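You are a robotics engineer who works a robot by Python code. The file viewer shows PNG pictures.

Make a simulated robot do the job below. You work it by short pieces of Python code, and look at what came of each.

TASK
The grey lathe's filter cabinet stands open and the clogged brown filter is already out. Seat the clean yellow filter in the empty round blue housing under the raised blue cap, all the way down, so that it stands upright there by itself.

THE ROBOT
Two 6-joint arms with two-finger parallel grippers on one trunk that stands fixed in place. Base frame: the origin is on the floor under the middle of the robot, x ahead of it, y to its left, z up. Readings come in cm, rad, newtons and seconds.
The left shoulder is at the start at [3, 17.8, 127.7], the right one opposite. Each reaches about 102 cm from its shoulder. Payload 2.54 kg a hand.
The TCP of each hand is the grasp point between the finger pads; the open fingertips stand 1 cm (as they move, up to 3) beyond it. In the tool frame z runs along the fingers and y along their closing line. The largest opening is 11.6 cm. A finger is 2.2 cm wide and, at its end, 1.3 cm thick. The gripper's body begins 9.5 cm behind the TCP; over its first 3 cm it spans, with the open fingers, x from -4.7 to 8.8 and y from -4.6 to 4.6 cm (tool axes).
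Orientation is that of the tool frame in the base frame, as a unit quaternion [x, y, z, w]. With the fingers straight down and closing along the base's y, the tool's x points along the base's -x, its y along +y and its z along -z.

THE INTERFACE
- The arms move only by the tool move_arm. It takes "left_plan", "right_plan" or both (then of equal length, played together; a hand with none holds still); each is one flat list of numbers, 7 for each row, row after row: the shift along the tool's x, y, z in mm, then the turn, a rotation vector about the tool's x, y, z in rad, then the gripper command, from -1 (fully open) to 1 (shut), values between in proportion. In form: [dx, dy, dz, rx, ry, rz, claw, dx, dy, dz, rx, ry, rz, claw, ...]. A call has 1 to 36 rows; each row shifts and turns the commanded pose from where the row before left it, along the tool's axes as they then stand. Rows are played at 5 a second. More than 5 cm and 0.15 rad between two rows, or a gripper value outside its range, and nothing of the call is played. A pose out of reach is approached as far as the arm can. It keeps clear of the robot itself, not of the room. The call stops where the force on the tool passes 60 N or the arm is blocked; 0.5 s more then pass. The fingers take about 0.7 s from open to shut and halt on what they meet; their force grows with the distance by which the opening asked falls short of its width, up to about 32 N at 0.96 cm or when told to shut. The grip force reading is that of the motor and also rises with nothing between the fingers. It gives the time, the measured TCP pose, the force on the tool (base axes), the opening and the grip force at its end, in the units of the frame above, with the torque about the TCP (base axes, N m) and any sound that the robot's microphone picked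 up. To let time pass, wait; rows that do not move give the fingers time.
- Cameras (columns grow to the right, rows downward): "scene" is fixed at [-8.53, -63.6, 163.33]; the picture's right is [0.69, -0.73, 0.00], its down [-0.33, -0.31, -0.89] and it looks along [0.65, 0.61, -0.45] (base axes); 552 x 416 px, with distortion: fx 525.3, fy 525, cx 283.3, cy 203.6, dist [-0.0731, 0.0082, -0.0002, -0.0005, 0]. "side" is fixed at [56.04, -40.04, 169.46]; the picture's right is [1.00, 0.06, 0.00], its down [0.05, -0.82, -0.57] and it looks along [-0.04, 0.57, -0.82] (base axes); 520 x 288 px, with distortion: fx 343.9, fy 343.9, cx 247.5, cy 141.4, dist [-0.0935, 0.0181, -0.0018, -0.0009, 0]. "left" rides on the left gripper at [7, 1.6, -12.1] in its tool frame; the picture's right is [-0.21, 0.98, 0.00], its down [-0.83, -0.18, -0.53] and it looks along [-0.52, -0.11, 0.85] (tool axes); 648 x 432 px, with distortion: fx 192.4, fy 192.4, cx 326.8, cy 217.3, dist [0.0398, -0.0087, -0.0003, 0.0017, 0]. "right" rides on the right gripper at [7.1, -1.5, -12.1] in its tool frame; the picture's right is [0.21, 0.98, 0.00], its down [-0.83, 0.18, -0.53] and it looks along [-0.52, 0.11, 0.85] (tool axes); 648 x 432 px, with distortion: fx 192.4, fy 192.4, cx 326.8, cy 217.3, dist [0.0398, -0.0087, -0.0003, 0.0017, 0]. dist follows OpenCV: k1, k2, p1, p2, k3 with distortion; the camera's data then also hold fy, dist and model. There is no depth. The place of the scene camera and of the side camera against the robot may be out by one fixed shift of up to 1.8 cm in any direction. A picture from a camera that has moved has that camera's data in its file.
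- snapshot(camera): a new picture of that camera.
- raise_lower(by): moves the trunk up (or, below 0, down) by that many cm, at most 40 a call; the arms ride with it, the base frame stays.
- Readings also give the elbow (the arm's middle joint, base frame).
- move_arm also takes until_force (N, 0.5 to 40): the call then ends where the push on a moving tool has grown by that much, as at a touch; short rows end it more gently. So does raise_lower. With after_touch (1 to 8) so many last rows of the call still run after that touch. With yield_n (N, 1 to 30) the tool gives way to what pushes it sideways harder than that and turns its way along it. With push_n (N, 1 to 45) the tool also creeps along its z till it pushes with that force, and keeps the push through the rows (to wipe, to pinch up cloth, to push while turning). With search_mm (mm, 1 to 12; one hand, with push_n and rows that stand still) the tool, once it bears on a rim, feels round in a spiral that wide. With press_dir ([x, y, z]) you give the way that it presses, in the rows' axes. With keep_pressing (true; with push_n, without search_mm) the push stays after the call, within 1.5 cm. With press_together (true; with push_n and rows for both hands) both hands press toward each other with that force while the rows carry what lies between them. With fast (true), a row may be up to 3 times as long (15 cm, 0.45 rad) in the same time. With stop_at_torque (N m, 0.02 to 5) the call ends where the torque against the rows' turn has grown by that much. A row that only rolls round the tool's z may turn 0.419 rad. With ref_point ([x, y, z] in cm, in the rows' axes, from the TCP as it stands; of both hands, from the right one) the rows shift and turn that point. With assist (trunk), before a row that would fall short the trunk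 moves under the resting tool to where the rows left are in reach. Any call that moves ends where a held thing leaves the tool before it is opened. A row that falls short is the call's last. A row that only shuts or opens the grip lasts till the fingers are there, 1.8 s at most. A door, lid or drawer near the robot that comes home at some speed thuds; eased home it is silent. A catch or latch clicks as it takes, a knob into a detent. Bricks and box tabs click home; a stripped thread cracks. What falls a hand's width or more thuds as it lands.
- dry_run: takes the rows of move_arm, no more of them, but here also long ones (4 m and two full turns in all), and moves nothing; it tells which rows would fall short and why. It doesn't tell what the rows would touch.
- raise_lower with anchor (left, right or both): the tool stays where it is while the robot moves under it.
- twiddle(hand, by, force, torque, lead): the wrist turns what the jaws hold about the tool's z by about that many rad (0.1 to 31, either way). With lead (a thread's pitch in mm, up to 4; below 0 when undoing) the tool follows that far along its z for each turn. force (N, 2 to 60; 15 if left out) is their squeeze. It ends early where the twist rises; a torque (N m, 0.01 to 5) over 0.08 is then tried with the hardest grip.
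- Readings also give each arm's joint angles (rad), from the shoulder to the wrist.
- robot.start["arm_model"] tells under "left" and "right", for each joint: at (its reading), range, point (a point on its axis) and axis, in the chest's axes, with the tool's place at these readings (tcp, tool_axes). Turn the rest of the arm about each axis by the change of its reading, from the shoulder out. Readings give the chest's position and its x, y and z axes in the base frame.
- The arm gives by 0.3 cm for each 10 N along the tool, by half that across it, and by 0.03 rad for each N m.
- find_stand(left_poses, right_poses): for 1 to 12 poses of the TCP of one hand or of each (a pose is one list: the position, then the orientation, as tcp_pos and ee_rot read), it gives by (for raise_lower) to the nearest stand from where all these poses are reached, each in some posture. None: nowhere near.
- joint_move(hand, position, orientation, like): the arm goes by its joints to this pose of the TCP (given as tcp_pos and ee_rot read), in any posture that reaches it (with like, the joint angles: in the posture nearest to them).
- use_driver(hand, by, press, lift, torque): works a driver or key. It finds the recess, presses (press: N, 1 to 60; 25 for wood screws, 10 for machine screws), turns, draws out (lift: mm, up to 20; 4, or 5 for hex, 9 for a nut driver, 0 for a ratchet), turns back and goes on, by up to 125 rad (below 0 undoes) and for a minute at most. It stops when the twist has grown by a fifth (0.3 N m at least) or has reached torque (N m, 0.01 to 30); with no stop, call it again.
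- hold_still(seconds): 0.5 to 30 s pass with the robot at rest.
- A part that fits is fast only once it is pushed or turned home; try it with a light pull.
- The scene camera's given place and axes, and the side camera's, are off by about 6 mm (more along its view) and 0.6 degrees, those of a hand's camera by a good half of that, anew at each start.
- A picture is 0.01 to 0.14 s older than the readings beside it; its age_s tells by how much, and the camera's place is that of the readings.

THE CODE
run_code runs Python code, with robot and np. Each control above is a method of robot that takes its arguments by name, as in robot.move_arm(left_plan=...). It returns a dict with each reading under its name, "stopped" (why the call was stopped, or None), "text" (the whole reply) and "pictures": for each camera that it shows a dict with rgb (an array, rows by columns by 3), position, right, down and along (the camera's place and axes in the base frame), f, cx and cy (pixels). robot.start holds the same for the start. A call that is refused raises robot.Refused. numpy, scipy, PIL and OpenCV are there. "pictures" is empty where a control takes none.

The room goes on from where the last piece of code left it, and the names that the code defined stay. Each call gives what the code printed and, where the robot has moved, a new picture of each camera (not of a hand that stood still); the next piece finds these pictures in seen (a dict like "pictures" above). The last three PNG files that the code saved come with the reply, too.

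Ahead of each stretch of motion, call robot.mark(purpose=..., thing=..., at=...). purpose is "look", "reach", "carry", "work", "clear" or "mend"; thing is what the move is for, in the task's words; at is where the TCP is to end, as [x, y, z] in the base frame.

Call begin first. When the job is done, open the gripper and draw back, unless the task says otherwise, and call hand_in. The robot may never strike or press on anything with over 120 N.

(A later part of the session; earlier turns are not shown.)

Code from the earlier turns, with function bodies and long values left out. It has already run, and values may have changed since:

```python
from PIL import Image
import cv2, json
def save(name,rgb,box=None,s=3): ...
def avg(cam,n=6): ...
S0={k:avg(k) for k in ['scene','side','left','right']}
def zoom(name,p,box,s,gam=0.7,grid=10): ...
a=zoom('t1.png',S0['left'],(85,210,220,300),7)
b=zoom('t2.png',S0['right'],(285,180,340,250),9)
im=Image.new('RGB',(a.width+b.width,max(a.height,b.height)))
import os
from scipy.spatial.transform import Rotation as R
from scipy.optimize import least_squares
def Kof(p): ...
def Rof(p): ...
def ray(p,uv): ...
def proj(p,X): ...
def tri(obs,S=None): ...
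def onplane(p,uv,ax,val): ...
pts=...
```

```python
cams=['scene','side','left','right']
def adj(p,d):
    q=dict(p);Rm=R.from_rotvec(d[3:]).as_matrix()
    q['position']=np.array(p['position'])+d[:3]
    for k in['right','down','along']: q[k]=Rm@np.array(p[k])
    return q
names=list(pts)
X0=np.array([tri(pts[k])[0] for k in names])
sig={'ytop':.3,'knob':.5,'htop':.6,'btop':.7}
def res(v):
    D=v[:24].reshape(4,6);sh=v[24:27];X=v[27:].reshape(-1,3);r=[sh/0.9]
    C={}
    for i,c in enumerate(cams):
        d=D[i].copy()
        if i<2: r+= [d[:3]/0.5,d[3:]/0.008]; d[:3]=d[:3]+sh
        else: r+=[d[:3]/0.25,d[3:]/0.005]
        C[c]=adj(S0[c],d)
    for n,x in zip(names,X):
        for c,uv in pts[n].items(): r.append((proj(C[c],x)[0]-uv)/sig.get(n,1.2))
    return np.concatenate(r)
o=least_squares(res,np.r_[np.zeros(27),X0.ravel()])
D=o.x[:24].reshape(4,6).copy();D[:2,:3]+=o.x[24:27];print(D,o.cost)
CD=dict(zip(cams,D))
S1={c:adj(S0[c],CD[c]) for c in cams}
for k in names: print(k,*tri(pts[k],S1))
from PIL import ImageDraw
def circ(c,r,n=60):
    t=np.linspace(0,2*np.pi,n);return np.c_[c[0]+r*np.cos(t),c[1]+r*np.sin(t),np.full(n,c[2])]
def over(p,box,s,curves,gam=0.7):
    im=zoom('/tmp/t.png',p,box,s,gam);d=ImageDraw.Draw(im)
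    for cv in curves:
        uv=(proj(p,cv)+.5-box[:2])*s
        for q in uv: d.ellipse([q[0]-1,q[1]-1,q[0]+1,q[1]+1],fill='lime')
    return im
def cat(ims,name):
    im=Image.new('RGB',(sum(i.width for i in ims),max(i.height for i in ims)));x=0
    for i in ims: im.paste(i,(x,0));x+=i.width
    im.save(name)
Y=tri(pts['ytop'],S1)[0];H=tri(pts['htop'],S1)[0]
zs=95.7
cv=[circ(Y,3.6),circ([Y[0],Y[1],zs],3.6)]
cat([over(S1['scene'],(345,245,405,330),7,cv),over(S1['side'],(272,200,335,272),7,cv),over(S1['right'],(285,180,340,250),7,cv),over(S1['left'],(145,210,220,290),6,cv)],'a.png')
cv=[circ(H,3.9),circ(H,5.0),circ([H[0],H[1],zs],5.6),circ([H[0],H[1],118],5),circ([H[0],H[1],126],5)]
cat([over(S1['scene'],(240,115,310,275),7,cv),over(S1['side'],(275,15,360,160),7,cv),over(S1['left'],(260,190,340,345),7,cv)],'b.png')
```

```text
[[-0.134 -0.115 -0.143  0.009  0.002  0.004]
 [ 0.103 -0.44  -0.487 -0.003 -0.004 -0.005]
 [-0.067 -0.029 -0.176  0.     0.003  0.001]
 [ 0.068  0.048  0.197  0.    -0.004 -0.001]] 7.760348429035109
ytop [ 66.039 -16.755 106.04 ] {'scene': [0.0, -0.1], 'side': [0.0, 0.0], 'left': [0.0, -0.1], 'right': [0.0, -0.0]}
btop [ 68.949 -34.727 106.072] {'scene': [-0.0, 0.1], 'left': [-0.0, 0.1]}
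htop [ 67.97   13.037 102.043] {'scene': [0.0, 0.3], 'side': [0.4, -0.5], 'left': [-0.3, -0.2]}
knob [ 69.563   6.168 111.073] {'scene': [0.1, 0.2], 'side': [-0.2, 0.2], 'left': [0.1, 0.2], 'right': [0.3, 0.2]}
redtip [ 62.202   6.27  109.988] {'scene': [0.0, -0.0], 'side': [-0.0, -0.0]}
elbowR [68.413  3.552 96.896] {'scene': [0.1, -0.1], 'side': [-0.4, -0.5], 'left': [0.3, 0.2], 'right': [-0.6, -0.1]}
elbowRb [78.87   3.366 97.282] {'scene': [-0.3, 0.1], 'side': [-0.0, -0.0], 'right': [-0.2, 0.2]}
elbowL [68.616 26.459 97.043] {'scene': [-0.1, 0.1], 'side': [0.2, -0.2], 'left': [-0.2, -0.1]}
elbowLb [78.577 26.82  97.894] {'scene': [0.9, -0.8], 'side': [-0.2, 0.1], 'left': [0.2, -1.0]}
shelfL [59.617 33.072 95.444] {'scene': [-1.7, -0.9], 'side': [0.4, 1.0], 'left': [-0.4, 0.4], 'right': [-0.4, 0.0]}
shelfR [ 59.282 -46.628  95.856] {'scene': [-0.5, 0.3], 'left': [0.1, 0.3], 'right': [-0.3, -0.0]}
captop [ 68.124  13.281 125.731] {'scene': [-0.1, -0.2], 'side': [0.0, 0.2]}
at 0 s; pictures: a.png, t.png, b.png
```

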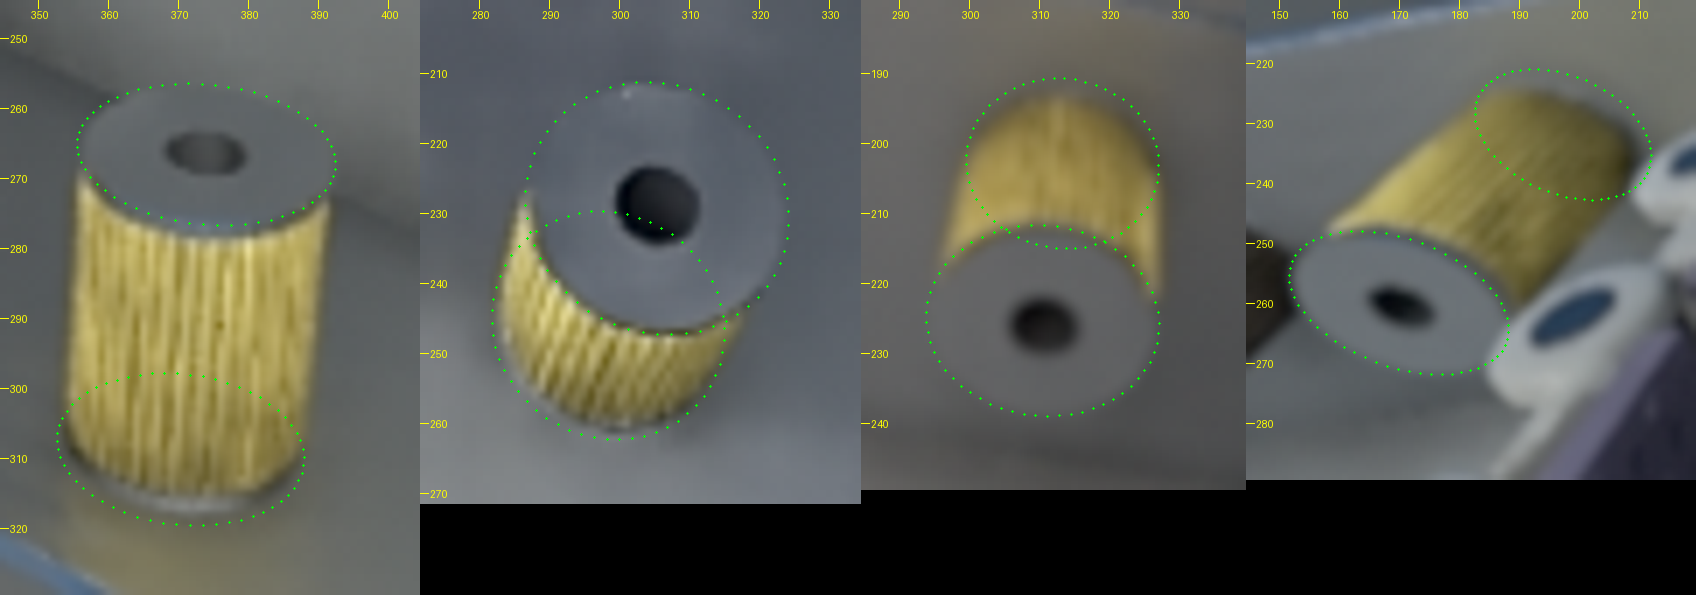

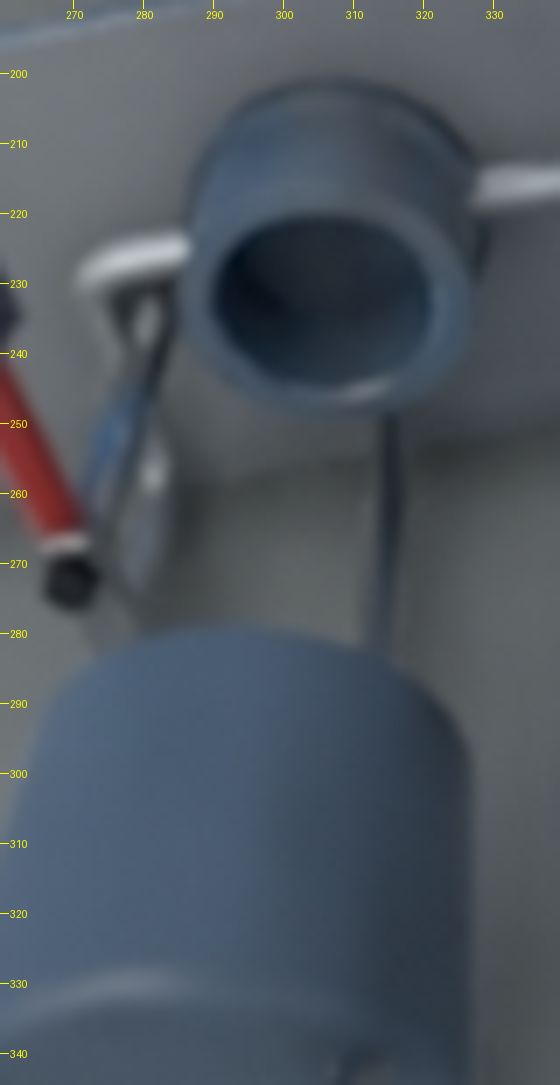

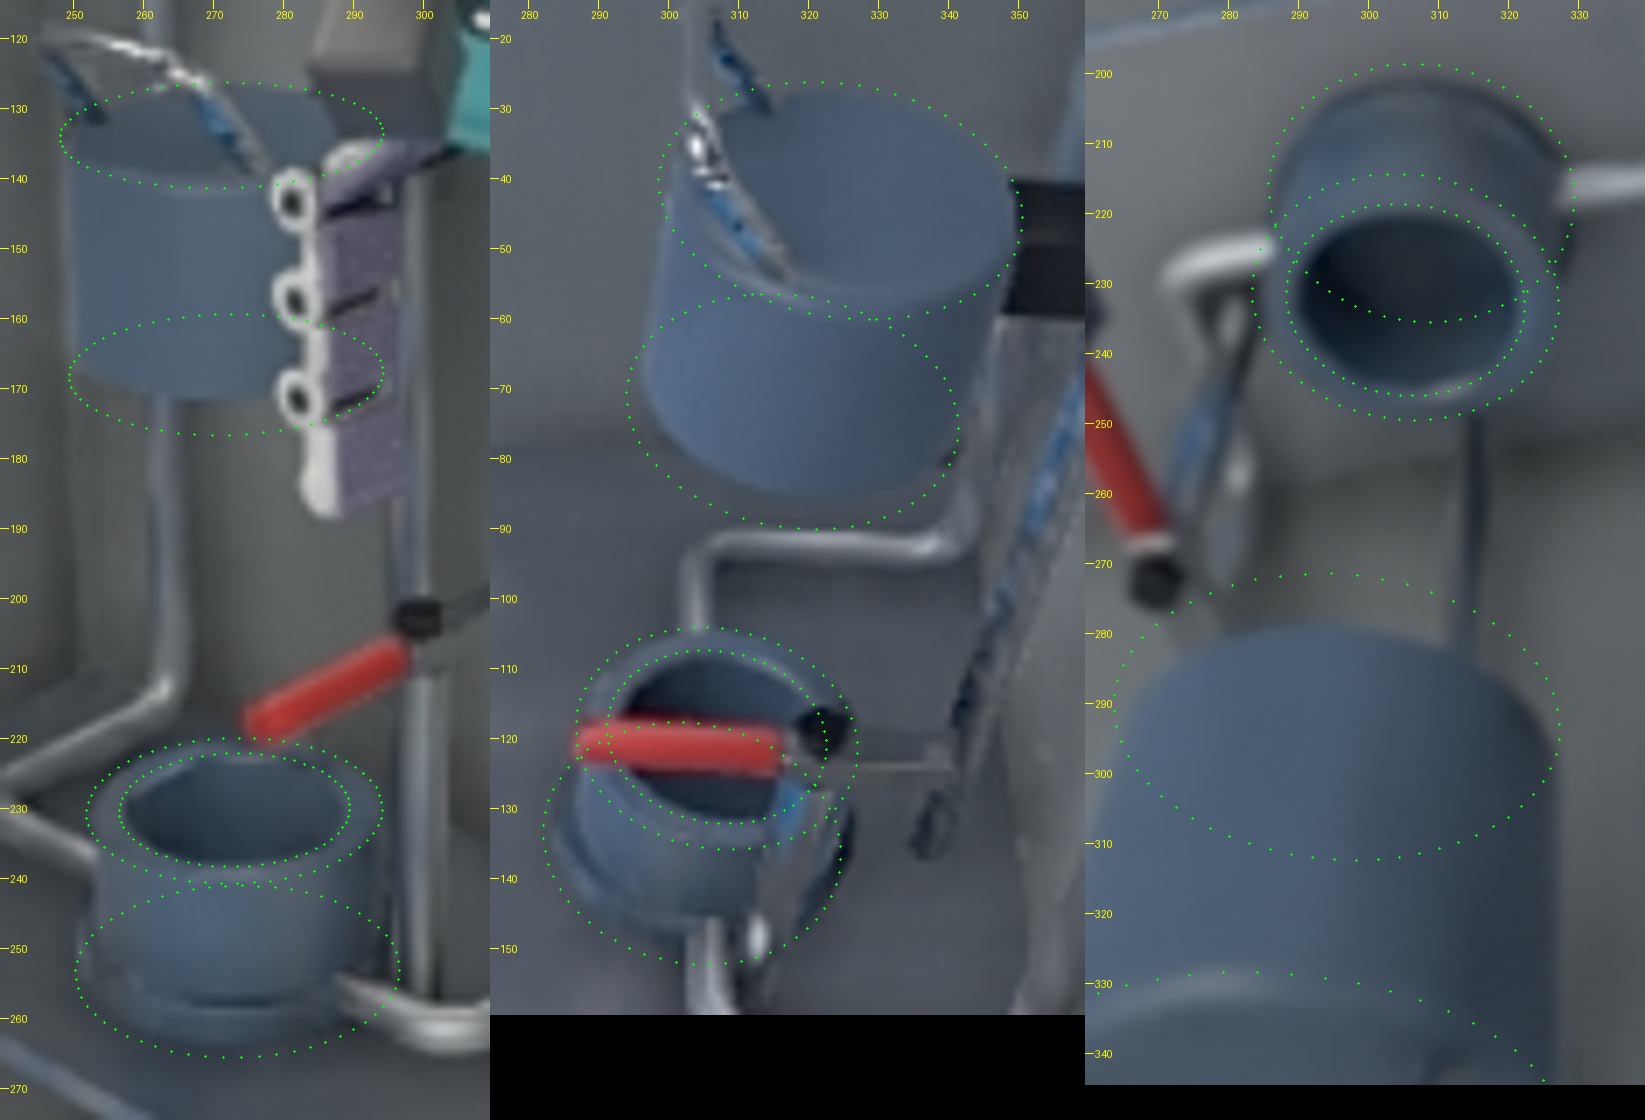

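```python
def zoom(name,p,box,s,gam=0.7,grid=10):
    a=np.clip(np.asarray(p['rgb'],float)/255,0,1)**gam*255
    im=Image.fromarray(a.astype(np.uint8)).crop(box)
    im=im.resize((int(im.width*s),int(im.height*s)),Image.BICUBIC)
    d=ImageDraw.Draw(im)
    for u in range((box[0]//grid+1)*grid,box[2],grid):
        x=(u+.5-box[0])*s; d.line([(x,0),(x,8)],fill='yellow'); d.text((x-8,9),str(u),fill='yellow')
    for v in range((box[1]//grid+1)*grid,box[3],grid):
        y=(v+.5-box[1])*s; d.line([(0,y),(8,y)],fill='yellow'); d.text((10,y-5),str(v),fill='yellow')
    if name and not name.startswith('/tmp'): im.save(name)
    return im
c=tri({'scene':(193.5,340),'left':(367.5,132.5),'right':(449,168)},S1);print('corner',c)
print('louvre top end',tri({'scene':(152,257),'right':(542,176),'side':(236,74.5)},S1))
print('louvre bot end',tri({'scene':(157,294.5),'right':(504,161.5)},S1))
zb=c[0][2]
for k,uv in [('left',(356,0)),('left',(366,126)),('side',(100,128.5)),('side',(259,137)),('scene',(126,382)),('right',(541,0))]:
    print(k,onplane(S1[k],uv,2,zb))
def ori(yaw,pitch):
    a=np.radians(yaw);p=np.radians(pitch)
    z=np.array([np.cos(a)*np.cos(p),np.sin(a)*np.cos(p),-np.sin(p)]);y=np.array([-np.sin(a),np.cos(a),0]);x=np.cross(y,z)
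    return R.from_matrix(np.c_[x,y,z])
for yaw,p in [(-30,15),(-35,20),(-35,15),(-25,15)]:
    q=ori(yaw,p).as_quat().tolist();z=ori(yaw,0).as_matrix()[:,2]
    G=np.array([66.04,-16.76,104.6]);Hh=np.array([68,13,112])
    poses=[list(G-9*z)+q,list(G)+q,[56,-2,112]+q,[57,13,112]+q,list(Hh)+q,[68,13,104.6]+q,list(np.array([68,13,107])-10*z)+q]
    r=robot.find_stand(left_poses=[[float(v) for v in pp] for pp in poses]);print(yaw,p,r['text'])
```

```text
corner (array([56.933, 35.336, 62.176]), {'scene': [-1.0, -0.5], 'left': [-0.2, -1.0], 'right': [-1.2, 1.0]})
louvre top end (array([48.13 , 35.929, 93.902]), {'scene': [-0.6, -0.3], 'right': [-2.2, 0.8], 'side': [-0.7, -0.3]})
louvre bot end (array([47.676, 35.173, 83.098]), {'scene': [-0.2, -0.2], 'right': [-0.3, -0.0]})
left [24.566 35.375 62.176]
left [55.069 35.051 62.176]
side [-5.998 35.45  62.176]
side [56.407 35.251 62.176]
scene [34.763 34.797 62.176]
right [ 9.457 33.895 62.176]
-30 15 by: -30.0
-35 20 by: -10.0
-35 15 by: -20.0
-25 15 by: -30.0
at 0 s; pictures: scene, side
```

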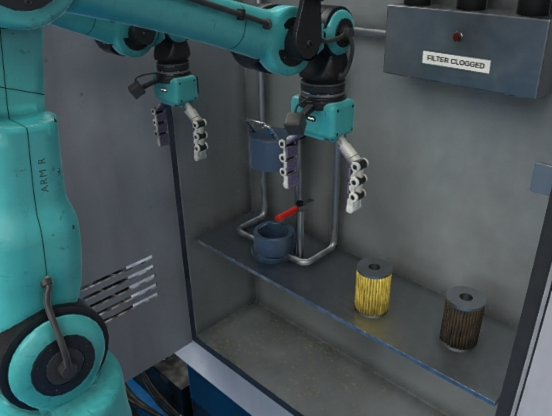

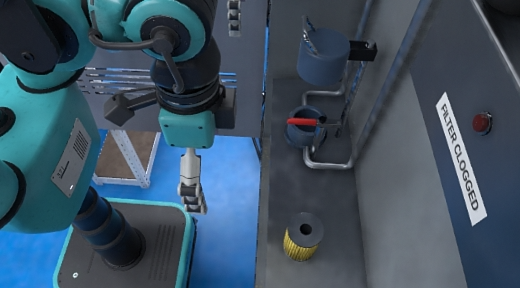

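```python
st=robot.start
def tool(st,h='left'): return np.array(st[h+'_tcp_pos'],float),R.from_quat(st[h+'_ee_rot'])
tp,tr=tool(st)
def camtool(p,tp,tr):
    q=dict(p);q['position']=tr.inv().apply(p['position']-tp)
    for k in['right','down','along']: q[k]=tr.inv().apply(p[k])
    return q
ct=camtool(S0['left'],tp,tr)
for x in (1.1,1.4):
  for uv in [(446.5,194),(475.5,216),(522.5,250.5),(553,258),(221.5,235),(199,262),(166,303),(148,316),(411,181),(250,213),(430,181)]:
    print(x,uv,onplane(ct,uv,0,x))
print(tri({'scene':(346.5,33),'side':(163,42)},S1))
zoom('a.png',S0['scene'],(225,0,400,220),6)
zoom('b.png',S0['side'],(80,0,260,220),6)
zoom('c.png',S0['scene'],(90,10,220,170),7)
```

```text
1.1 (446.5, 194) [ 1.1    7.103 -2.432]
1.1 (475.5, 216) [ 1.1    7.171 -4.716]
1.1 (522.5, 250.5) [ 1.1    7.269 -6.973]
1.1 (553, 258) [ 1.1    7.765 -7.432]
1.1 (221.5, 235) [ 1.1   -6.381 -2.343]
1.1 (199, 262) [ 1.1   -6.501 -4.64 ]
1.1 (166, 303) [ 1.1   -6.553 -6.994]
1.1 (148, 316) [ 1.1   -6.949 -7.501]
1.1 (411, 181) [1.1   6.117 0.004]
1.1 (250, 213) [ 1.1   -5.304 -0.028]
1.1 (430, 181) [ 1.1    7.071 -0.528]
1.4 (446.5, 194) [ 1.4    6.832 -2.923]
1.4 (475.5, 216) [ 1.4    6.896 -5.091]
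1.4 (522.5, 250.5) [ 1.4    6.989 -7.233]
1.4 (553, 258) [ 1.4   7.46 -7.67]
1.4 (221.5, 235) [ 1.4   -5.968 -2.839]
1.4 (199, 262) [ 1.4   -6.082 -5.019]
1.4 (166, 303) [ 1.4   -6.132 -7.253]
1.4 (148, 316) [ 1.4   -6.508 -7.735]
1.4 (411, 181) [ 1.4    5.896 -0.61 ]
1.4 (250, 213) [ 1.4   -4.946 -0.641]
1.4 (430, 181) [ 1.4    6.801 -1.116]
(array([ 48.774, -20.624, 152.537]), {'scene': [0.3, 0.4], 'side': [-0.3, -0.9]})
at 0 s; pictures: a.png, b.png, c.png
```

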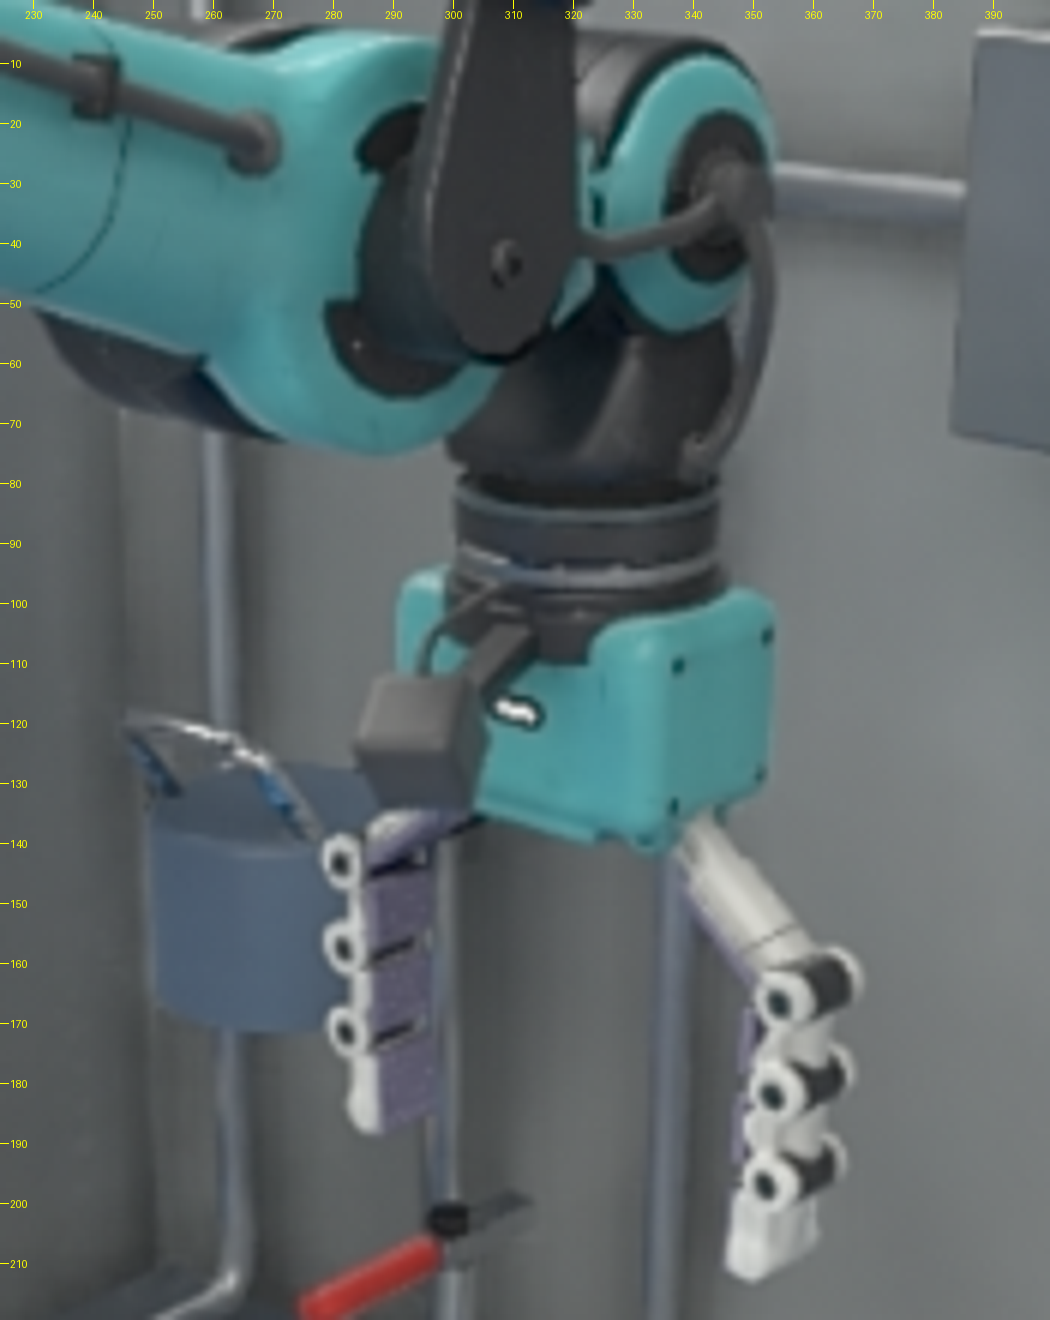

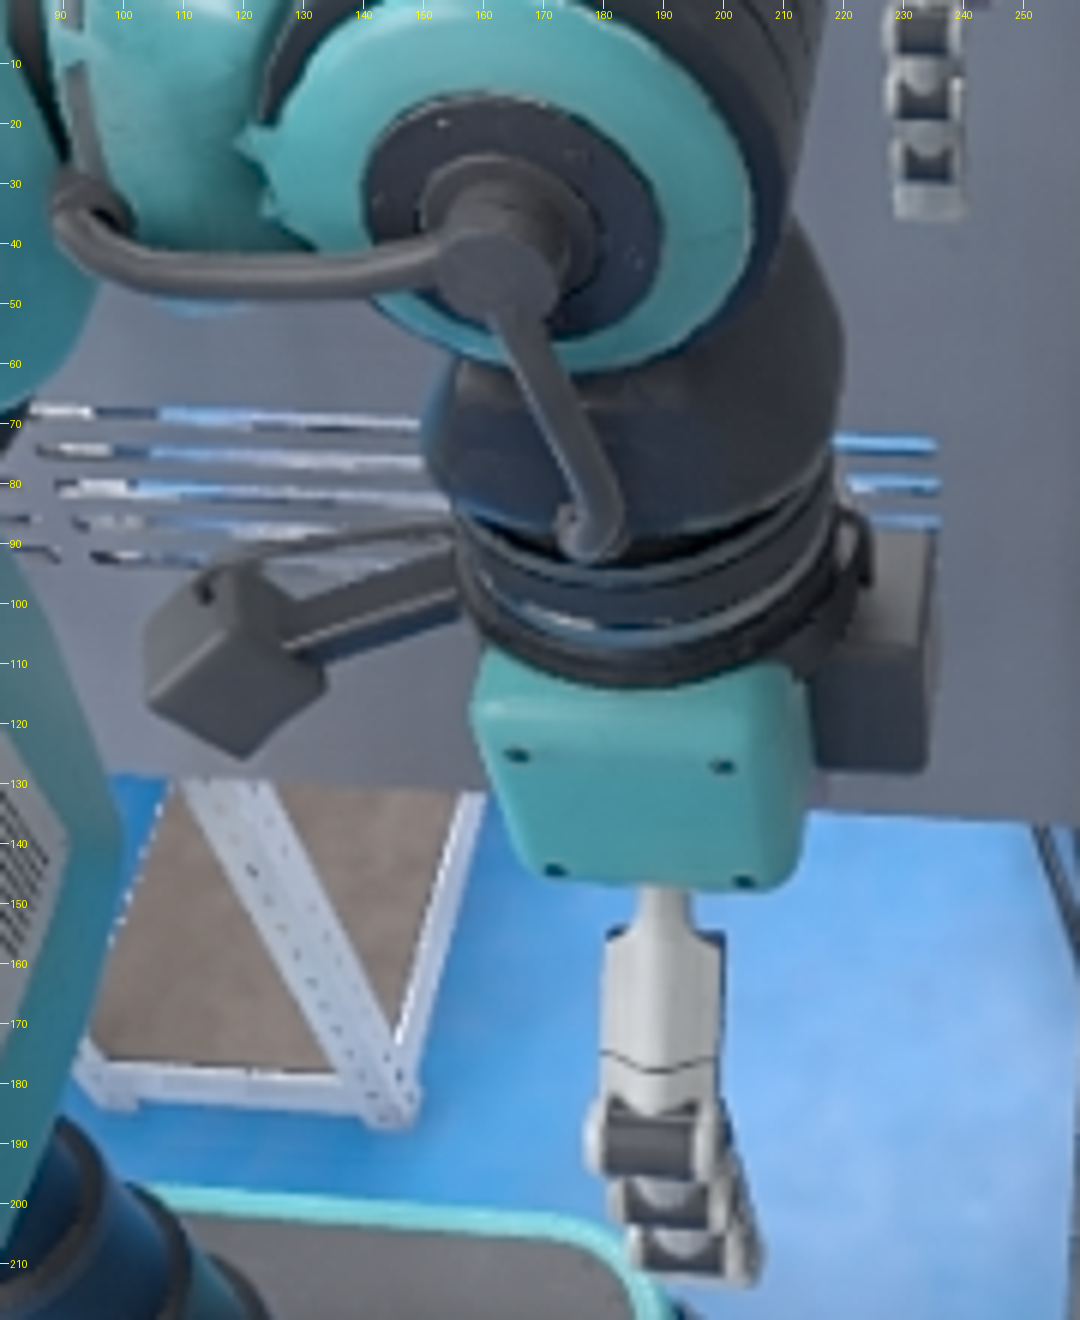

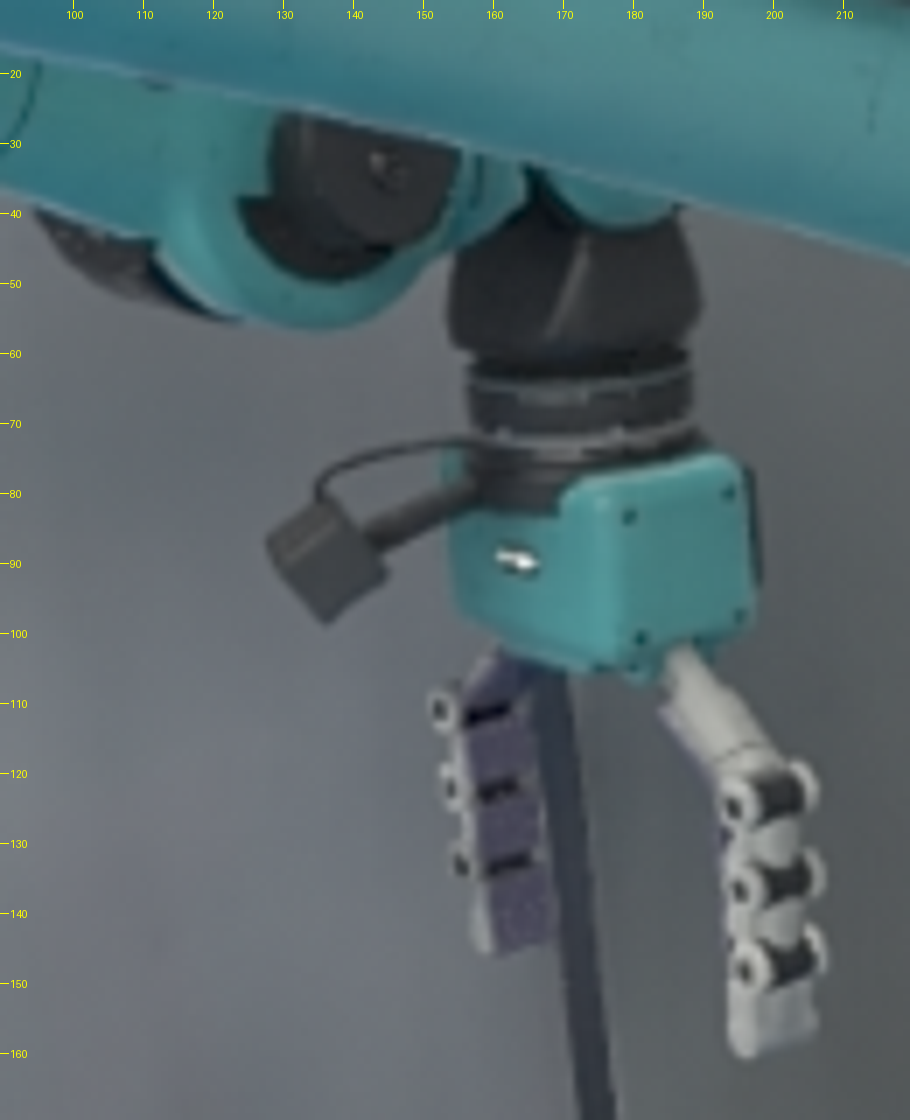

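```python
def blob(p,uv,r):
    g=np.asarray(p['rgb'],float)[...,0]
    s=8;x0=int(uv[0]-r-2);y0=int(uv[1]-r-2);n=int(2*r+5)
    w=cv2.resize(g[y0:y0+n,x0:x0+n],None,fx=s,fy=s,interpolation=cv2.INTER_CUBIC)
    cx=int((uv[0]-x0+.5)*s);cy=int((uv[1]-y0+.5)*s)
    lo=w[cy-6:cy+6,cx-6:cx+6].min();hi=np.percentile(w,92)
    for f in (.45,.35,.25,.15):
        m=(w<lo+f*(hi-lo)).astype(np.uint8);_,lab=cv2.connectedComponents(m);l=lab[cy,cx]
        if l==0: return np.array(uv)
        ys,xs=np.nonzero(lab==l)
        if xs.min()>0 and ys.min()>0 and xs.max()<w.shape[1]-1 and ys.max()<w.shape[0]-1:
            return np.array([(xs.mean()+.5)/s-.5+x0,(ys.mean()+.5)/s-.5+y0])
    return np.array(uv)
kn=[]
for cam,h,sg,uvs,rs in [('left','left',1,[(446.5,194),(475.5,216),(522.5,250.5)],(10,13,19)),('left','left',-1,[(221.5,235),(199,262),(166,303)],(9,11,15)),
 ('right','right',1,[(436,229.5),(459,255),(492,293)],(9,11,15)),('right','right',-1,[(215.5,187.5),(190,208),(149,240)],(10,13,19)),
 ('scene','right',-1,[(352.2,196.2),(353.2,181.7),(354,166)],(3,3,3)),('scene','right',1,[(282,171),(281.5,157),(281,143)],(3,3,3)),
 ('scene','left',-1,[(196,147.6),(195,136),(194.2,124.2)],(2,2,2)),('scene','left',1,[(155.2,132.5),(153.7,121.7),(152.3,110.4)],(2,2,2))]:
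    for i,(uv,r) in enumerate(zip(uvs,rs)):
        b=blob(S0[cam],uv,r);kn.append((cam,h,sg,i,b))
for c in pts['ytop']: pts['ytop'][c]=tuple(blob(S0[c],pts['ytop'][c],8))
print(pts['ytop'])
def res2(v,show=False):
    D=v[:24].reshape(4,6);sh=v[24:27];g=v[27:34];X=v[34:].reshape(-1,3);r=[sh/0.9]
    C={}
    for i,c in enumerate(cams):
        d=D[i].copy()
        if i<2: r+= [d[:3]/0.5,d[3:]/0.008]; d[:3]=d[:3]+sh
        else: r+=[d[:3]/0.25,d[3:]/0.005]
        C[c]=adj(S0[c],d)
    for n,x in zip(names,X):
        for c,uv in pts[n].items(): r.append((proj(C[c],x)[0]-uv)/sig.get(n,1.2))
    for cam,h,sg,i,b in kn:
        tp,tr=tool(st,h);x=tp+tr.apply([g[0],sg*g[1+i],g[4+i]]);e=proj(C[cam],x)[0]-b
        if show: print(cam,h,sg,i,e)
        r.append(e/(0.5 if cam=='scene' else 1.2))
    for h,i,u in [('left',2,232.8),('left',1,233.5),('left',0,234),('right',2,187.7),('right',1,190.7),('right',0,193.3)]:
        tp,tr=tool(st,h);x=tp+tr.apply([0,-g[1+i]-.3,g[4+i]-.5]);e=proj(C['side'],x)[0,:1]-u
        if show: print('side',h,i,e)
        r.append(e/0.8)
    return np.concatenate(r)
o=least_squares(res2,np.r_[np.zeros(27),[1.1,6.8,6.8,6.9,-2.3,-4.6,-7],X0.ravel()])
res2(o.x,True)
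D=o.x[:24].reshape(4,6).copy();D[:2,:3]+=o.x[24:27];print(D,o.cost,o.x[27:34])
CD=dict(zip(cams,D));KG=o.x[27:34]
S1={c:adj(S0[c],CD[c]) for c in cams}
for k in names: print(k,*tri(pts[k],S1))
```

```text
{'scene': (np.float64(373.98556998557), np.float64(266.4483225108225)), 'side': (np.float64(305.30489452257586), np.float64(228.88544596595113)), 'left': (np.float64(170.2845744680851), np.float64(260.6161486037234)), 'right': (np.float64(310.59204606500134), np.float64(226.0143197690035))}
left left 1 0 [ 0.025 -0.12 ]
left left 1 1 [-0.053 -0.076]
left left 1 2 [-0.079  0.181]
left left -1 0 [ 0.072 -0.076]
left left -1 1 [-0.085 -0.006]
left left -1 2 [-0.248 -0.179]
right right 1 0 [-0.192  0.417]
right right 1 1 [-0.049  0.246]
right right 1 2 [-0.162  0.272]
right right -1 0 [ 0.199 -0.011]
right right -1 1 [ 0.001 -0.16 ]
right right -1 2 [-0.098 -0.295]
scene right -1 0 [0.022 0.053]
scene right -1 1 [-0.037 -0.012]
scene right -1 2 [-0.037 -0.05 ]
scene right 1 0 [0.14  0.022]
scene right 1 1 [0.047 0.049]
scene right 1 2 [ 0.134 -0.06 ]
scene left -1 0 [0.072 0.187]
scene left -1 1 [-0.074  0.109]
scene left -1 2 [0.054 0.133]
scene left 1 0 [-0.231 -0.351]
scene left 1 1 [-0.118 -0.148]
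scene left 1 2 [-0.018  0.045]
side left 2 [-0.018]
side left 1 [-0.315]
side left 0 [-0.432]
side right 2 [0.083]
side right 1 [0.099]
side right 0 [0.23]
[[-0.028 -0.994 -0.282  0.013  0.002  0.008]
 [ 0.23  -0.977 -0.627 -0.    -0.005  0.001]
 [-0.161 -0.336 -0.22   0.001  0.002  0.003]
 [ 0.1   -0.265  0.25   0.001 -0.002 -0.001]] 12.527466480687906 [ 1.039  7.05   7.113  7.174 -1.74  -4.145 -6.55 ]
ytop [ 66.049 -17.049 105.98 ] {'scene': [-0.0, -0.2], 'side': [-0.0, 0.0], 'left': [0.1, -0.0], 'right': [-0.1, -0.0]}
btop [ 68.989 -35.05  105.984] {'scene': [-0.0, 0.0], 'left': [-0.0, 0.1]}
htop [ 67.845  12.796 102.094] {'scene': [0.0, 0.3], 'side': [0.4, -0.6], 'left': [-0.4, -0.3]}
knob [ 69.496   5.905 111.084] {'scene': [0.2, 0.3], 'side': [-0.1, 0.2], 'left': [-0.0, 0.3], 'right': [0.5, 0.1]}
redtip [ 62.091   5.946 110.034] {'scene': [0.1, 0.0], 'side': [-0.0, -0.1]}
elbowR [68.349  3.31  96.902] {'scene': [0.2, -0.0], 'side': [-0.4, -0.4], 'left': [0.3, 0.2], 'right': [-0.4, -0.2]}
elbowRb [78.764  3.114 97.343] {'scene': [-0.2, 0.1], 'side': [-0.1, 0.2], 'right': [-0.0, 0.3]}
elbowL [68.402 26.189 97.191] {'scene': [0.0, 0.1], 'side': [0.2, -0.3], 'left': [-0.2, -0.2]}
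elbowLb [78.33  26.567 98.066] {'scene': [0.9, -0.9], 'side': [-0.2, 0.1], 'left': [0.2, -1.0]}
shelfL [59.436 32.761 95.581] {'scene': [-1.4, -0.8], 'side': [0.7, 0.9], 'left': [-0.4, 0.3], 'right': [0.1, -0.2]}
shelfR [ 59.306 -46.976  95.749] {'scene': [-0.5, 0.4], 'left': [-0.0, 0.2], 'right': [-0.2, 0.2]}
captop [ 67.942  12.881 125.843] {'scene': [-0.1, -0.1], 'side': [0.0, 0.2]}
at 0 s; pictures: none, as the robot has not moved
```

```python
Y=tri(pts['ytop'],S1)[0];H=tri(pts['htop'],S1)[0]
def ik(p,Rr,dz):
    Sh=np.array([3.03,17.8,127.7+dz]);z=Rr.as_matrix()[:,2];w=p-24.5*z-Sh
    j1=np.arctan2(w[1],w[0]);r=np.hypot(w[0],w[1])-10;d=np.hypot(r,w[2]);L1,L2=35.36,32.64
    a=np.arccos((L1**2+d*d-L2**2)/(2*L1*d));el=np.arctan2(w[2],r)+a;j2=np.pi/2-el
    j3=np.arctan2(r-L1*np.cos(el),w[2]-L1*np.sin(el))%(2*np.pi)
    zl=R.from_euler('z',-j1).apply(z);j5=np.arccos(zl[0]);j4=np.arctan2(-zl[1],-zl[2])
    return np.array([j1,j2,j3,j3-j2,j4,j5]),w+Sh
print(ik(*tool(st),0))
for yaw,pt in [(-30,20)]:
    Rg=ori(yaw,pt);zt=Rg.as_matrix()[:,2];zh=ori(yaw,0).as_matrix()[:,2]
    G=np.array([Y[0],Y[1],104.5])-0.7*zt;Hh=np.array([H[0],H[1],112])-0.7*zt
    W=[G-8*zt,G,G+[0,0,5],np.array([56,1,112.2]),np.array([55.5,7,112.2]),np.array([58,13.5,112.2]),Hh,Hh-[0,0,7.5],Hh-[0,0,6.5]-9*zt]
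    for dz in(-10,-15,-20):
        print(dz)
        for w in W: print(w,*ik(w,Rg,dz))
    q=Rg.as_quat().tolist()
    for w in W: print(robot.find_stand(left_poses=[[float(v) for v in w]+q])['text'])
    print(robot.find_stand(left_poses=[[float(v) for v in w]+q for w in W])['text'])
```

```text
(array([ 0.084,  0.2  ,  1.956,  1.755, -0.002,  1.571]), array([ 50.15 ,  21.761, 150.1  ]))
-10
[ 58.969 -12.961 107.476] [-0.491  0.608  2.81   2.202  0.089  0.351] [ 39.031  -1.45  115.855]
[ 65.479 -16.72  104.739] [-0.496  0.78   2.716  1.936  0.075  0.35 ] [ 45.541  -5.209 113.119]
[ 65.479 -16.72  109.739] [-0.496  0.646  2.591  1.946  0.075  0.35 ] [ 45.541  -5.209 118.119]
[ 56.    1.  112.2] [-0.159  0.339  2.775  2.436  0.775  0.499] [ 36.062  12.511 120.579]
[ 55.5   7.  112.2] [0.022 0.325 2.789 2.465 0.959 0.638] [ 35.562  18.511 120.579]
[ 58.   13.5 112.2] [0.203 0.375 2.738 2.363 1.07  0.792] [ 38.062  25.011 120.579]
[ 67.275  13.125 112.239] [0.153 0.522 2.586 2.065 1.044 0.749] [ 47.337  24.637 120.619]
[ 67.275  13.125 104.739] [0.153 0.739 2.797 2.058 1.044 0.749] [ 47.337  24.637 113.119]
[ 59.951  17.354 108.818] [0.291 0.536 2.813 2.277 1.107 0.87 ] [ 40.013  28.865 117.197]
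-15
[ 58.969 -12.961 107.476] [-0.491  0.448  2.646  2.198  0.089  0.351] [ 39.031  -1.45  115.855]
[ 65.479 -16.72  104.739] [-0.496  0.646  2.591  1.946  0.075  0.35 ] [ 45.541  -5.209 113.119]
[ 65.479 -16.72  109.739] [-0.496  0.522  2.454  1.932  0.075  0.35 ] [ 45.541  -5.209 118.119]
[ 56.    1.  112.2] [-0.159  0.149  2.55   2.401  0.775  0.499] [ 36.062  12.511 120.579]
[ 55.5   7.  112.2] [0.022 0.127 2.556 2.428 0.959 0.638] [ 35.562  18.511 120.579]
[ 58.   13.5 112.2] [0.203 0.202 2.532 2.33  1.07  0.792] [ 38.062  25.011 120.579]
[ 67.275  13.125 112.239] [0.153 0.393 2.431 2.038 1.044 0.749] [ 47.337  24.637 120.619]
[ 67.275  13.125 104.739] [0.153 0.592 2.66  2.069 1.044 0.749] [ 47.337  24.637 113.119]
[ 59.951  17.354 108.818] [0.291 0.367 2.633 2.265 1.107 0.87 ] [ 40.013  28.865 117.197]
-20
[ 58.969 -12.961 107.476] [-0.491  0.303  2.472  2.169  0.089  0.351] [ 39.031  -1.45  115.855]
[ 65.479 -16.72  104.739] [-0.496  0.522  2.454  1.932  0.075  0.35 ] [ 45.541  -5.209 113.119]
[ 65.479 -16.72  109.739] [-0.496  0.413  2.309  1.896  0.075  0.35 ] [ 45.541  -5.209 118.119]
[ 56.    1.  112.2] [-0.159 -0.006  2.331  2.337  0.775  0.499] [ 36.062  12.511 120.579]
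[ 55.5   7.  112.2] [ 0.022 -0.032  2.33   2.362  0.959  0.638] [ 35.562  18.511 120.579]
[ 58.   13.5 112.2] [0.203 0.058 2.328 2.27  1.07  0.792] [ 38.062  25.011 120.579]
[ 67.275  13.125 112.239] [0.153 0.283 2.271 1.988 1.044 0.749] [ 47.337  24.637 120.619]
[ 67.275  13.125 104.739] [0.153 0.455 2.51  2.054 1.044 0.749] [ 47.337  24.637 113.119]
[ 59.951  17.354 108.818] [0.291 0.218 2.445 2.226 1.107 0.87 ] [ 40.013  28.865 117.197]
by: -10.0
by: 0.0
by: 0.0
by: -10.0
by: -10.0
by: -10.0
by: 0.0
by: -10.0
by: -10.0
by: -30.0
at 0 s; pictures: scene, side
```

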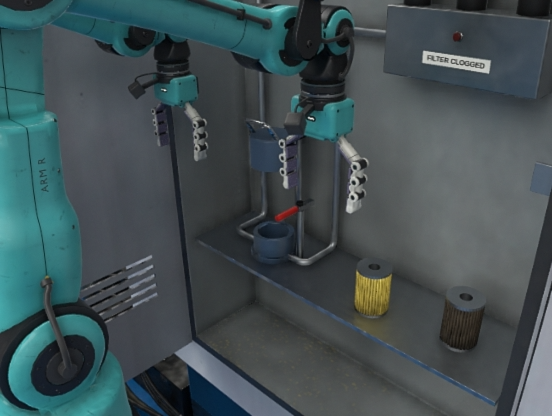

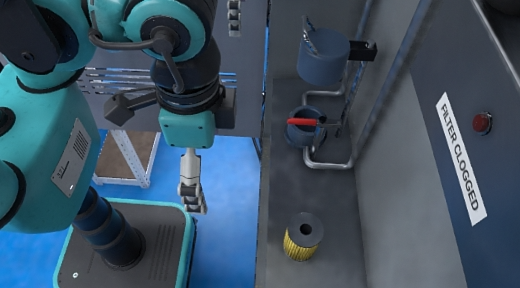

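```python
from scipy.spatial.transform import Slerp
from scipy.interpolate import CubicSpline, PchipInterpolator
def rows_from(p0,R0,poses,claws):
    out=[];p=np.array(p0,float);Rc=R0
    if np.isscalar(claws): claws=[claws]*len(poses)
    for (q,Rq),c in zip(poses,claws):
        out+=list(Rc.inv().apply(np.array(q)-p)*10)+list((Rc.inv()*Rq).as_rotvec())+[c];p=np.array(q,float);Rc=Rq
    return [float(v) for v in out]
def path(p0,R0,wps,R1,n,ease=True,rot_end=1.0):
    Pn=np.array([p0]+list(wps),float);s=np.r_[0,np.cumsum(np.linalg.norm(np.diff(Pn,axis=0),axis=1))];s/=s[-1]
    f=PchipInterpolator(s,Pn);t=np.arange(1,n+1)/n
    if ease: t=0.4*t+0.6*(3*t*t-2*t**3)
    sl=Slerp([0,1],R.concatenate([R0,R1]))
    return [(f(min(u,1)),sl(min(u/rot_end,1))) for u in t]
tp,tr=tool(st)
for dz in (10,15,20):
    up=np.array([0,0,dz])
    ps=[(W[i]+up,Rg) for i in (5,6,7,8,5,4,3)]
    print(dz,robot.dry_run(left_plan=rows_from(tp,tr,ps,-1))['text'])
ps=path(tp,tr,[[54,3,113],W[0],W[1]],Rg,20,rot_end=.8)
print(robot.dry_run(left_plan=rows_from(tp,tr,ps,-1))['text'])
```

```text
10 every row is in reach
15 every row is in reach
20 every row is in reach
left hand would fall short: row 12, 13, 14, 15 (row 12: joint 3 at its end (1 is at the shoulder); short by 0.9 cm and 0.035 rad; another posture of the arm reaches the last pose; with assist the robot looks for a place from which the rows are in reach)
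at 0 s; pictures: scene, side
```

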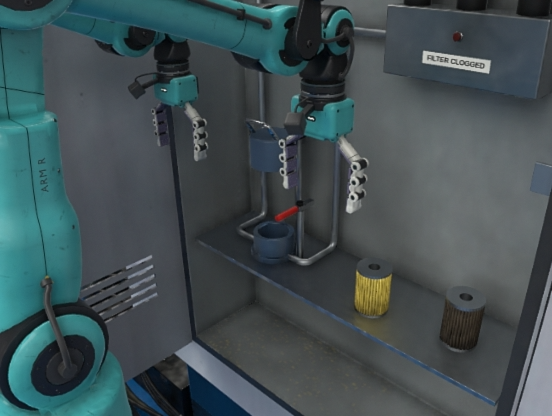

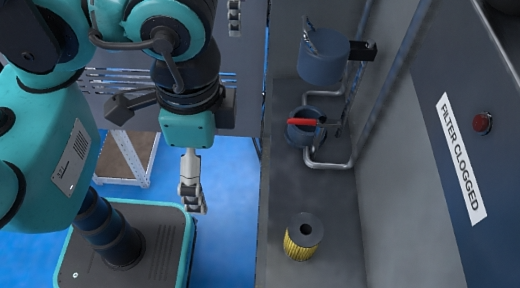

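```python
robot.mark(purpose='reach',thing='clean yellow filter',at=[float(v) for v in G])
r=robot.raise_lower(by=-12,anchor='right');print(r['text'])
tp,tr=tool(r)
PRE=G-7.0*zh+[0,0,1.2]
ps=path(tp,tr,[[52.5,2,111.5],[55.5,-9,107.5],PRE],Rg,16,rot_end=.92)
for q,Rq in ps: print(q,*ik(q,Rq,-12))
rw=rows_from(tp,tr,ps,-1);A=np.array(rw).reshape(-1,7);print(np.linalg.norm(A[:,:3],axis=1).max(),np.linalg.norm(A[:,3:6],axis=1).max())
print(robot.dry_run(left_plan=rows_from(tp,tr,ps+[(w,Rg) for w in W[1:]],-1))['text'])
```

```text
time_s: 2.4
left_tcp_pos: [50.29, 21.78, 113.67]
left_ee_rot: [0.0, 1.0, 0.001, -0.001]
left_ft_force: [-0.2, -0.7, 0.4]
left_moment: [-0.02, 0.03, 0.02]
left_width: 11.62
left_grasp_force: 0.1
left_joint angles: [0.086, 0.194, 0.0, 1.95, 0.0, 1.571, -0.086]
left_elbow: [9.86, 18.39, 150.28]
right_tcp_pos: [48.88, -16.99, 128.14]
right_ee_rot: [0.001, 1.0, 0.0, -0.001]
right_ft_force: [-0.6, -0.4, -0.9]
right_moment: [-0.02, 0.05, 0.0]
right_width: 11.59
right_grasp_force: 0.1
right_joint angles: [-0.017, 0.084, 0.0, 1.511, 0.0, 1.571, 0.017]
right_elbow: [5.98, -17.83, 150.94]
trunk travel left (down, up): [-20.5, 33.5]
chest position: [0.25, -0.18, 115.76]
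chest axes: [[1.0, 0.0, -0.0026], [0.0, 1.0, -0.0001], [0.0026, 0.0001, 1.0]]
[ 50.328  20.532 113.659] [0.064 0.177 1.959 1.782 0.012 1.532] [ 49.37   20.762 138.139]
[ 50.41   18.812 113.608] [0.037 0.142 1.971 1.829 0.03  1.476] [ 48.064  19.455 137.987]
[ 50.553  16.7   113.494] [0.002 0.103 1.989 1.885 0.05  1.405] [ 46.513  17.893 137.629]
[ 50.77   14.276 113.296] [-0.039  0.066  2.014  1.948  0.069  1.322] [ 44.811  16.156 136.986]
[ 51.067  11.614 113.006] [-0.087  0.034  2.05   2.016  0.087  1.229] [ 43.053  14.315 136.   ]
[ 51.439   8.791 112.627] [-0.139  0.013  2.098  2.085  0.1    1.127] [ 41.332  12.428 134.647]
[ 51.872   5.875 112.173] [-0.195  0.007  2.16   2.152  0.107  1.02 ] [ 39.728  10.544 132.933]
[ 52.345   2.933 111.667] [-0.253  0.021  2.236  2.215  0.107  0.91 ] [ 38.308   8.696 130.903]
[ 52.851   0.006 111.023] [-0.31   0.061  2.331  2.27   0.101  0.8  ] [ 37.138   6.888 128.515]
[ 53.451  -2.867 110.028] [-0.364  0.136  2.449  2.313  0.088  0.693] [ 36.329   5.121 125.625]
[ 54.166  -5.531 108.925] [-0.41   0.237  2.573  2.336  0.075  0.592] [ 35.928   3.51  122.558]
[ 54.992  -7.859 107.943] [-0.444  0.348  2.686  2.338  0.072  0.499] [ 35.929   2.147 119.636]
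[ 55.947  -9.772 107.216] [-0.465  0.452  2.771  2.319  0.091  0.416] [ 36.326   1.083 117.086]
[ 57.219 -11.287 106.657] [-0.474  0.541  2.821  2.28   0.135  0.352] [ 37.281   0.224 115.037]
[ 58.466 -12.432 106.233] [-0.485  0.575  2.801  2.226  0.105  0.351] [ 38.528  -0.921 114.612]
[ 59.417 -13.22  105.939] [-0.491  0.599  2.785  2.186  0.088  0.35 ] [ 39.479  -1.709 114.319]
30.987920410073407 0.11599932252602847
every row is in reach
at 2 s; pictures: scene, left, side
```

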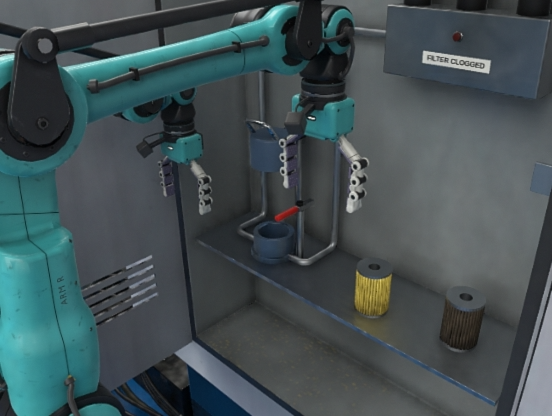

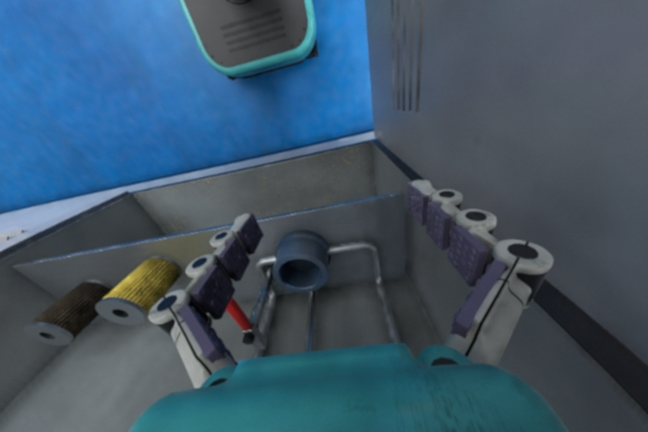

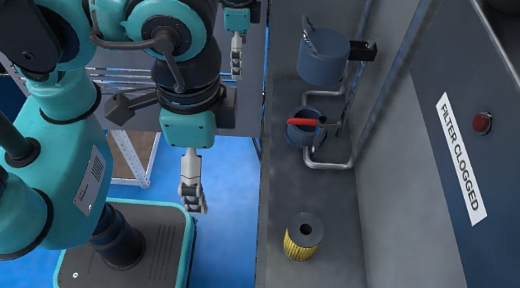

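```python
tp0,tr0=tool(st)
LC=camtool(S1['left'],tp0,tr0)   # calibrated left camera in tool axes
LC0=camtool(S0['left'],tp0,tr0)
def leftcam(p):
    # tool pose from the camera's nominal data, then the calibrated mount
    Rt=Rof(p).T@Rof(LC0); t=p['position']-Rt@LC0['position']
    q=dict(p);q['position']=t+Rt@LC['position']
    for k in['right','down','along']: q[k]=Rt@LC[k]
    return q
def look():
    raw={k:avg(k,5) for k in cams}
    S={'scene':adj(raw['scene'],CD['scene']),'side':adj(raw['side'],CD['side']),'right':adj(raw['right'],CD['right']),'left':leftcam(raw['left'])}
    return S
S2=look();r2=r
robot.mark(purpose='reach',thing='clean yellow filter',at=[float(v) for v in PRE])
r=robot.move_arm(left_plan=rw);print(r['text'])
S3=look();r3=r
cvH=[circ(H,3.7),circ(H,4.75),circ([H[0],H[1],96],5.3)]
cvY=[circ(Y,3.5),circ([Y[0],Y[1],96],3.5)]
cat([over(S2['left'],(260,220,345,305),10,cvH),over(S2['left'],(90,245,190,335),8,cvY)],'a.png')
over(S3['left'],(200,130,500,370),4,cvY).save('b.png')
```

```text
time_s: 6.7
left_tcp_pos: [59.2, -13.16, 106.33]
left_ee_rot: [0.212, 0.791, -0.148, 0.555]
left_ft_force: [0.6, -0.6, 0.3]
left_moment: [0.02, -0.02, 0.01]
left_width: 11.62
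left_grasp_force: 0.1
left_joint angles: [-0.494, 0.579, 0.0, 2.784, 0.086, 0.347, -0.093]
left_elbow: [20.28, 8.61, 145.38]
right_tcp_pos: [48.82, -17.14, 128.24]
right_ee_rot: [0.001, 1.0, 0.0, -0.001]
right_ft_force: [-0.1, 1.2, 0.7]
right_moment: [-0.02, -0.01, 0.04]
right_width: 11.59
right_grasp_force: 0.1
right_joint angles: [-0.017, 0.082, 0.0, 1.513, 0.0, 1.571, 0.017]
right_elbow: [5.98, -17.83, 150.94]
left joints allow a turn about the tool's z of: [2.967, -3.142]
trunk travel left (down, up): [-20.5, 33.5]
chest position: [0.38, -0.14, 115.66]
chest axes: [[1.0, 0.0, -0.0024], [0.0, 1.0, 0.0007], [0.0024, -0.0007, 1.0]]
at 7 s; pictures: scene, left, side, a.png, b.png
```

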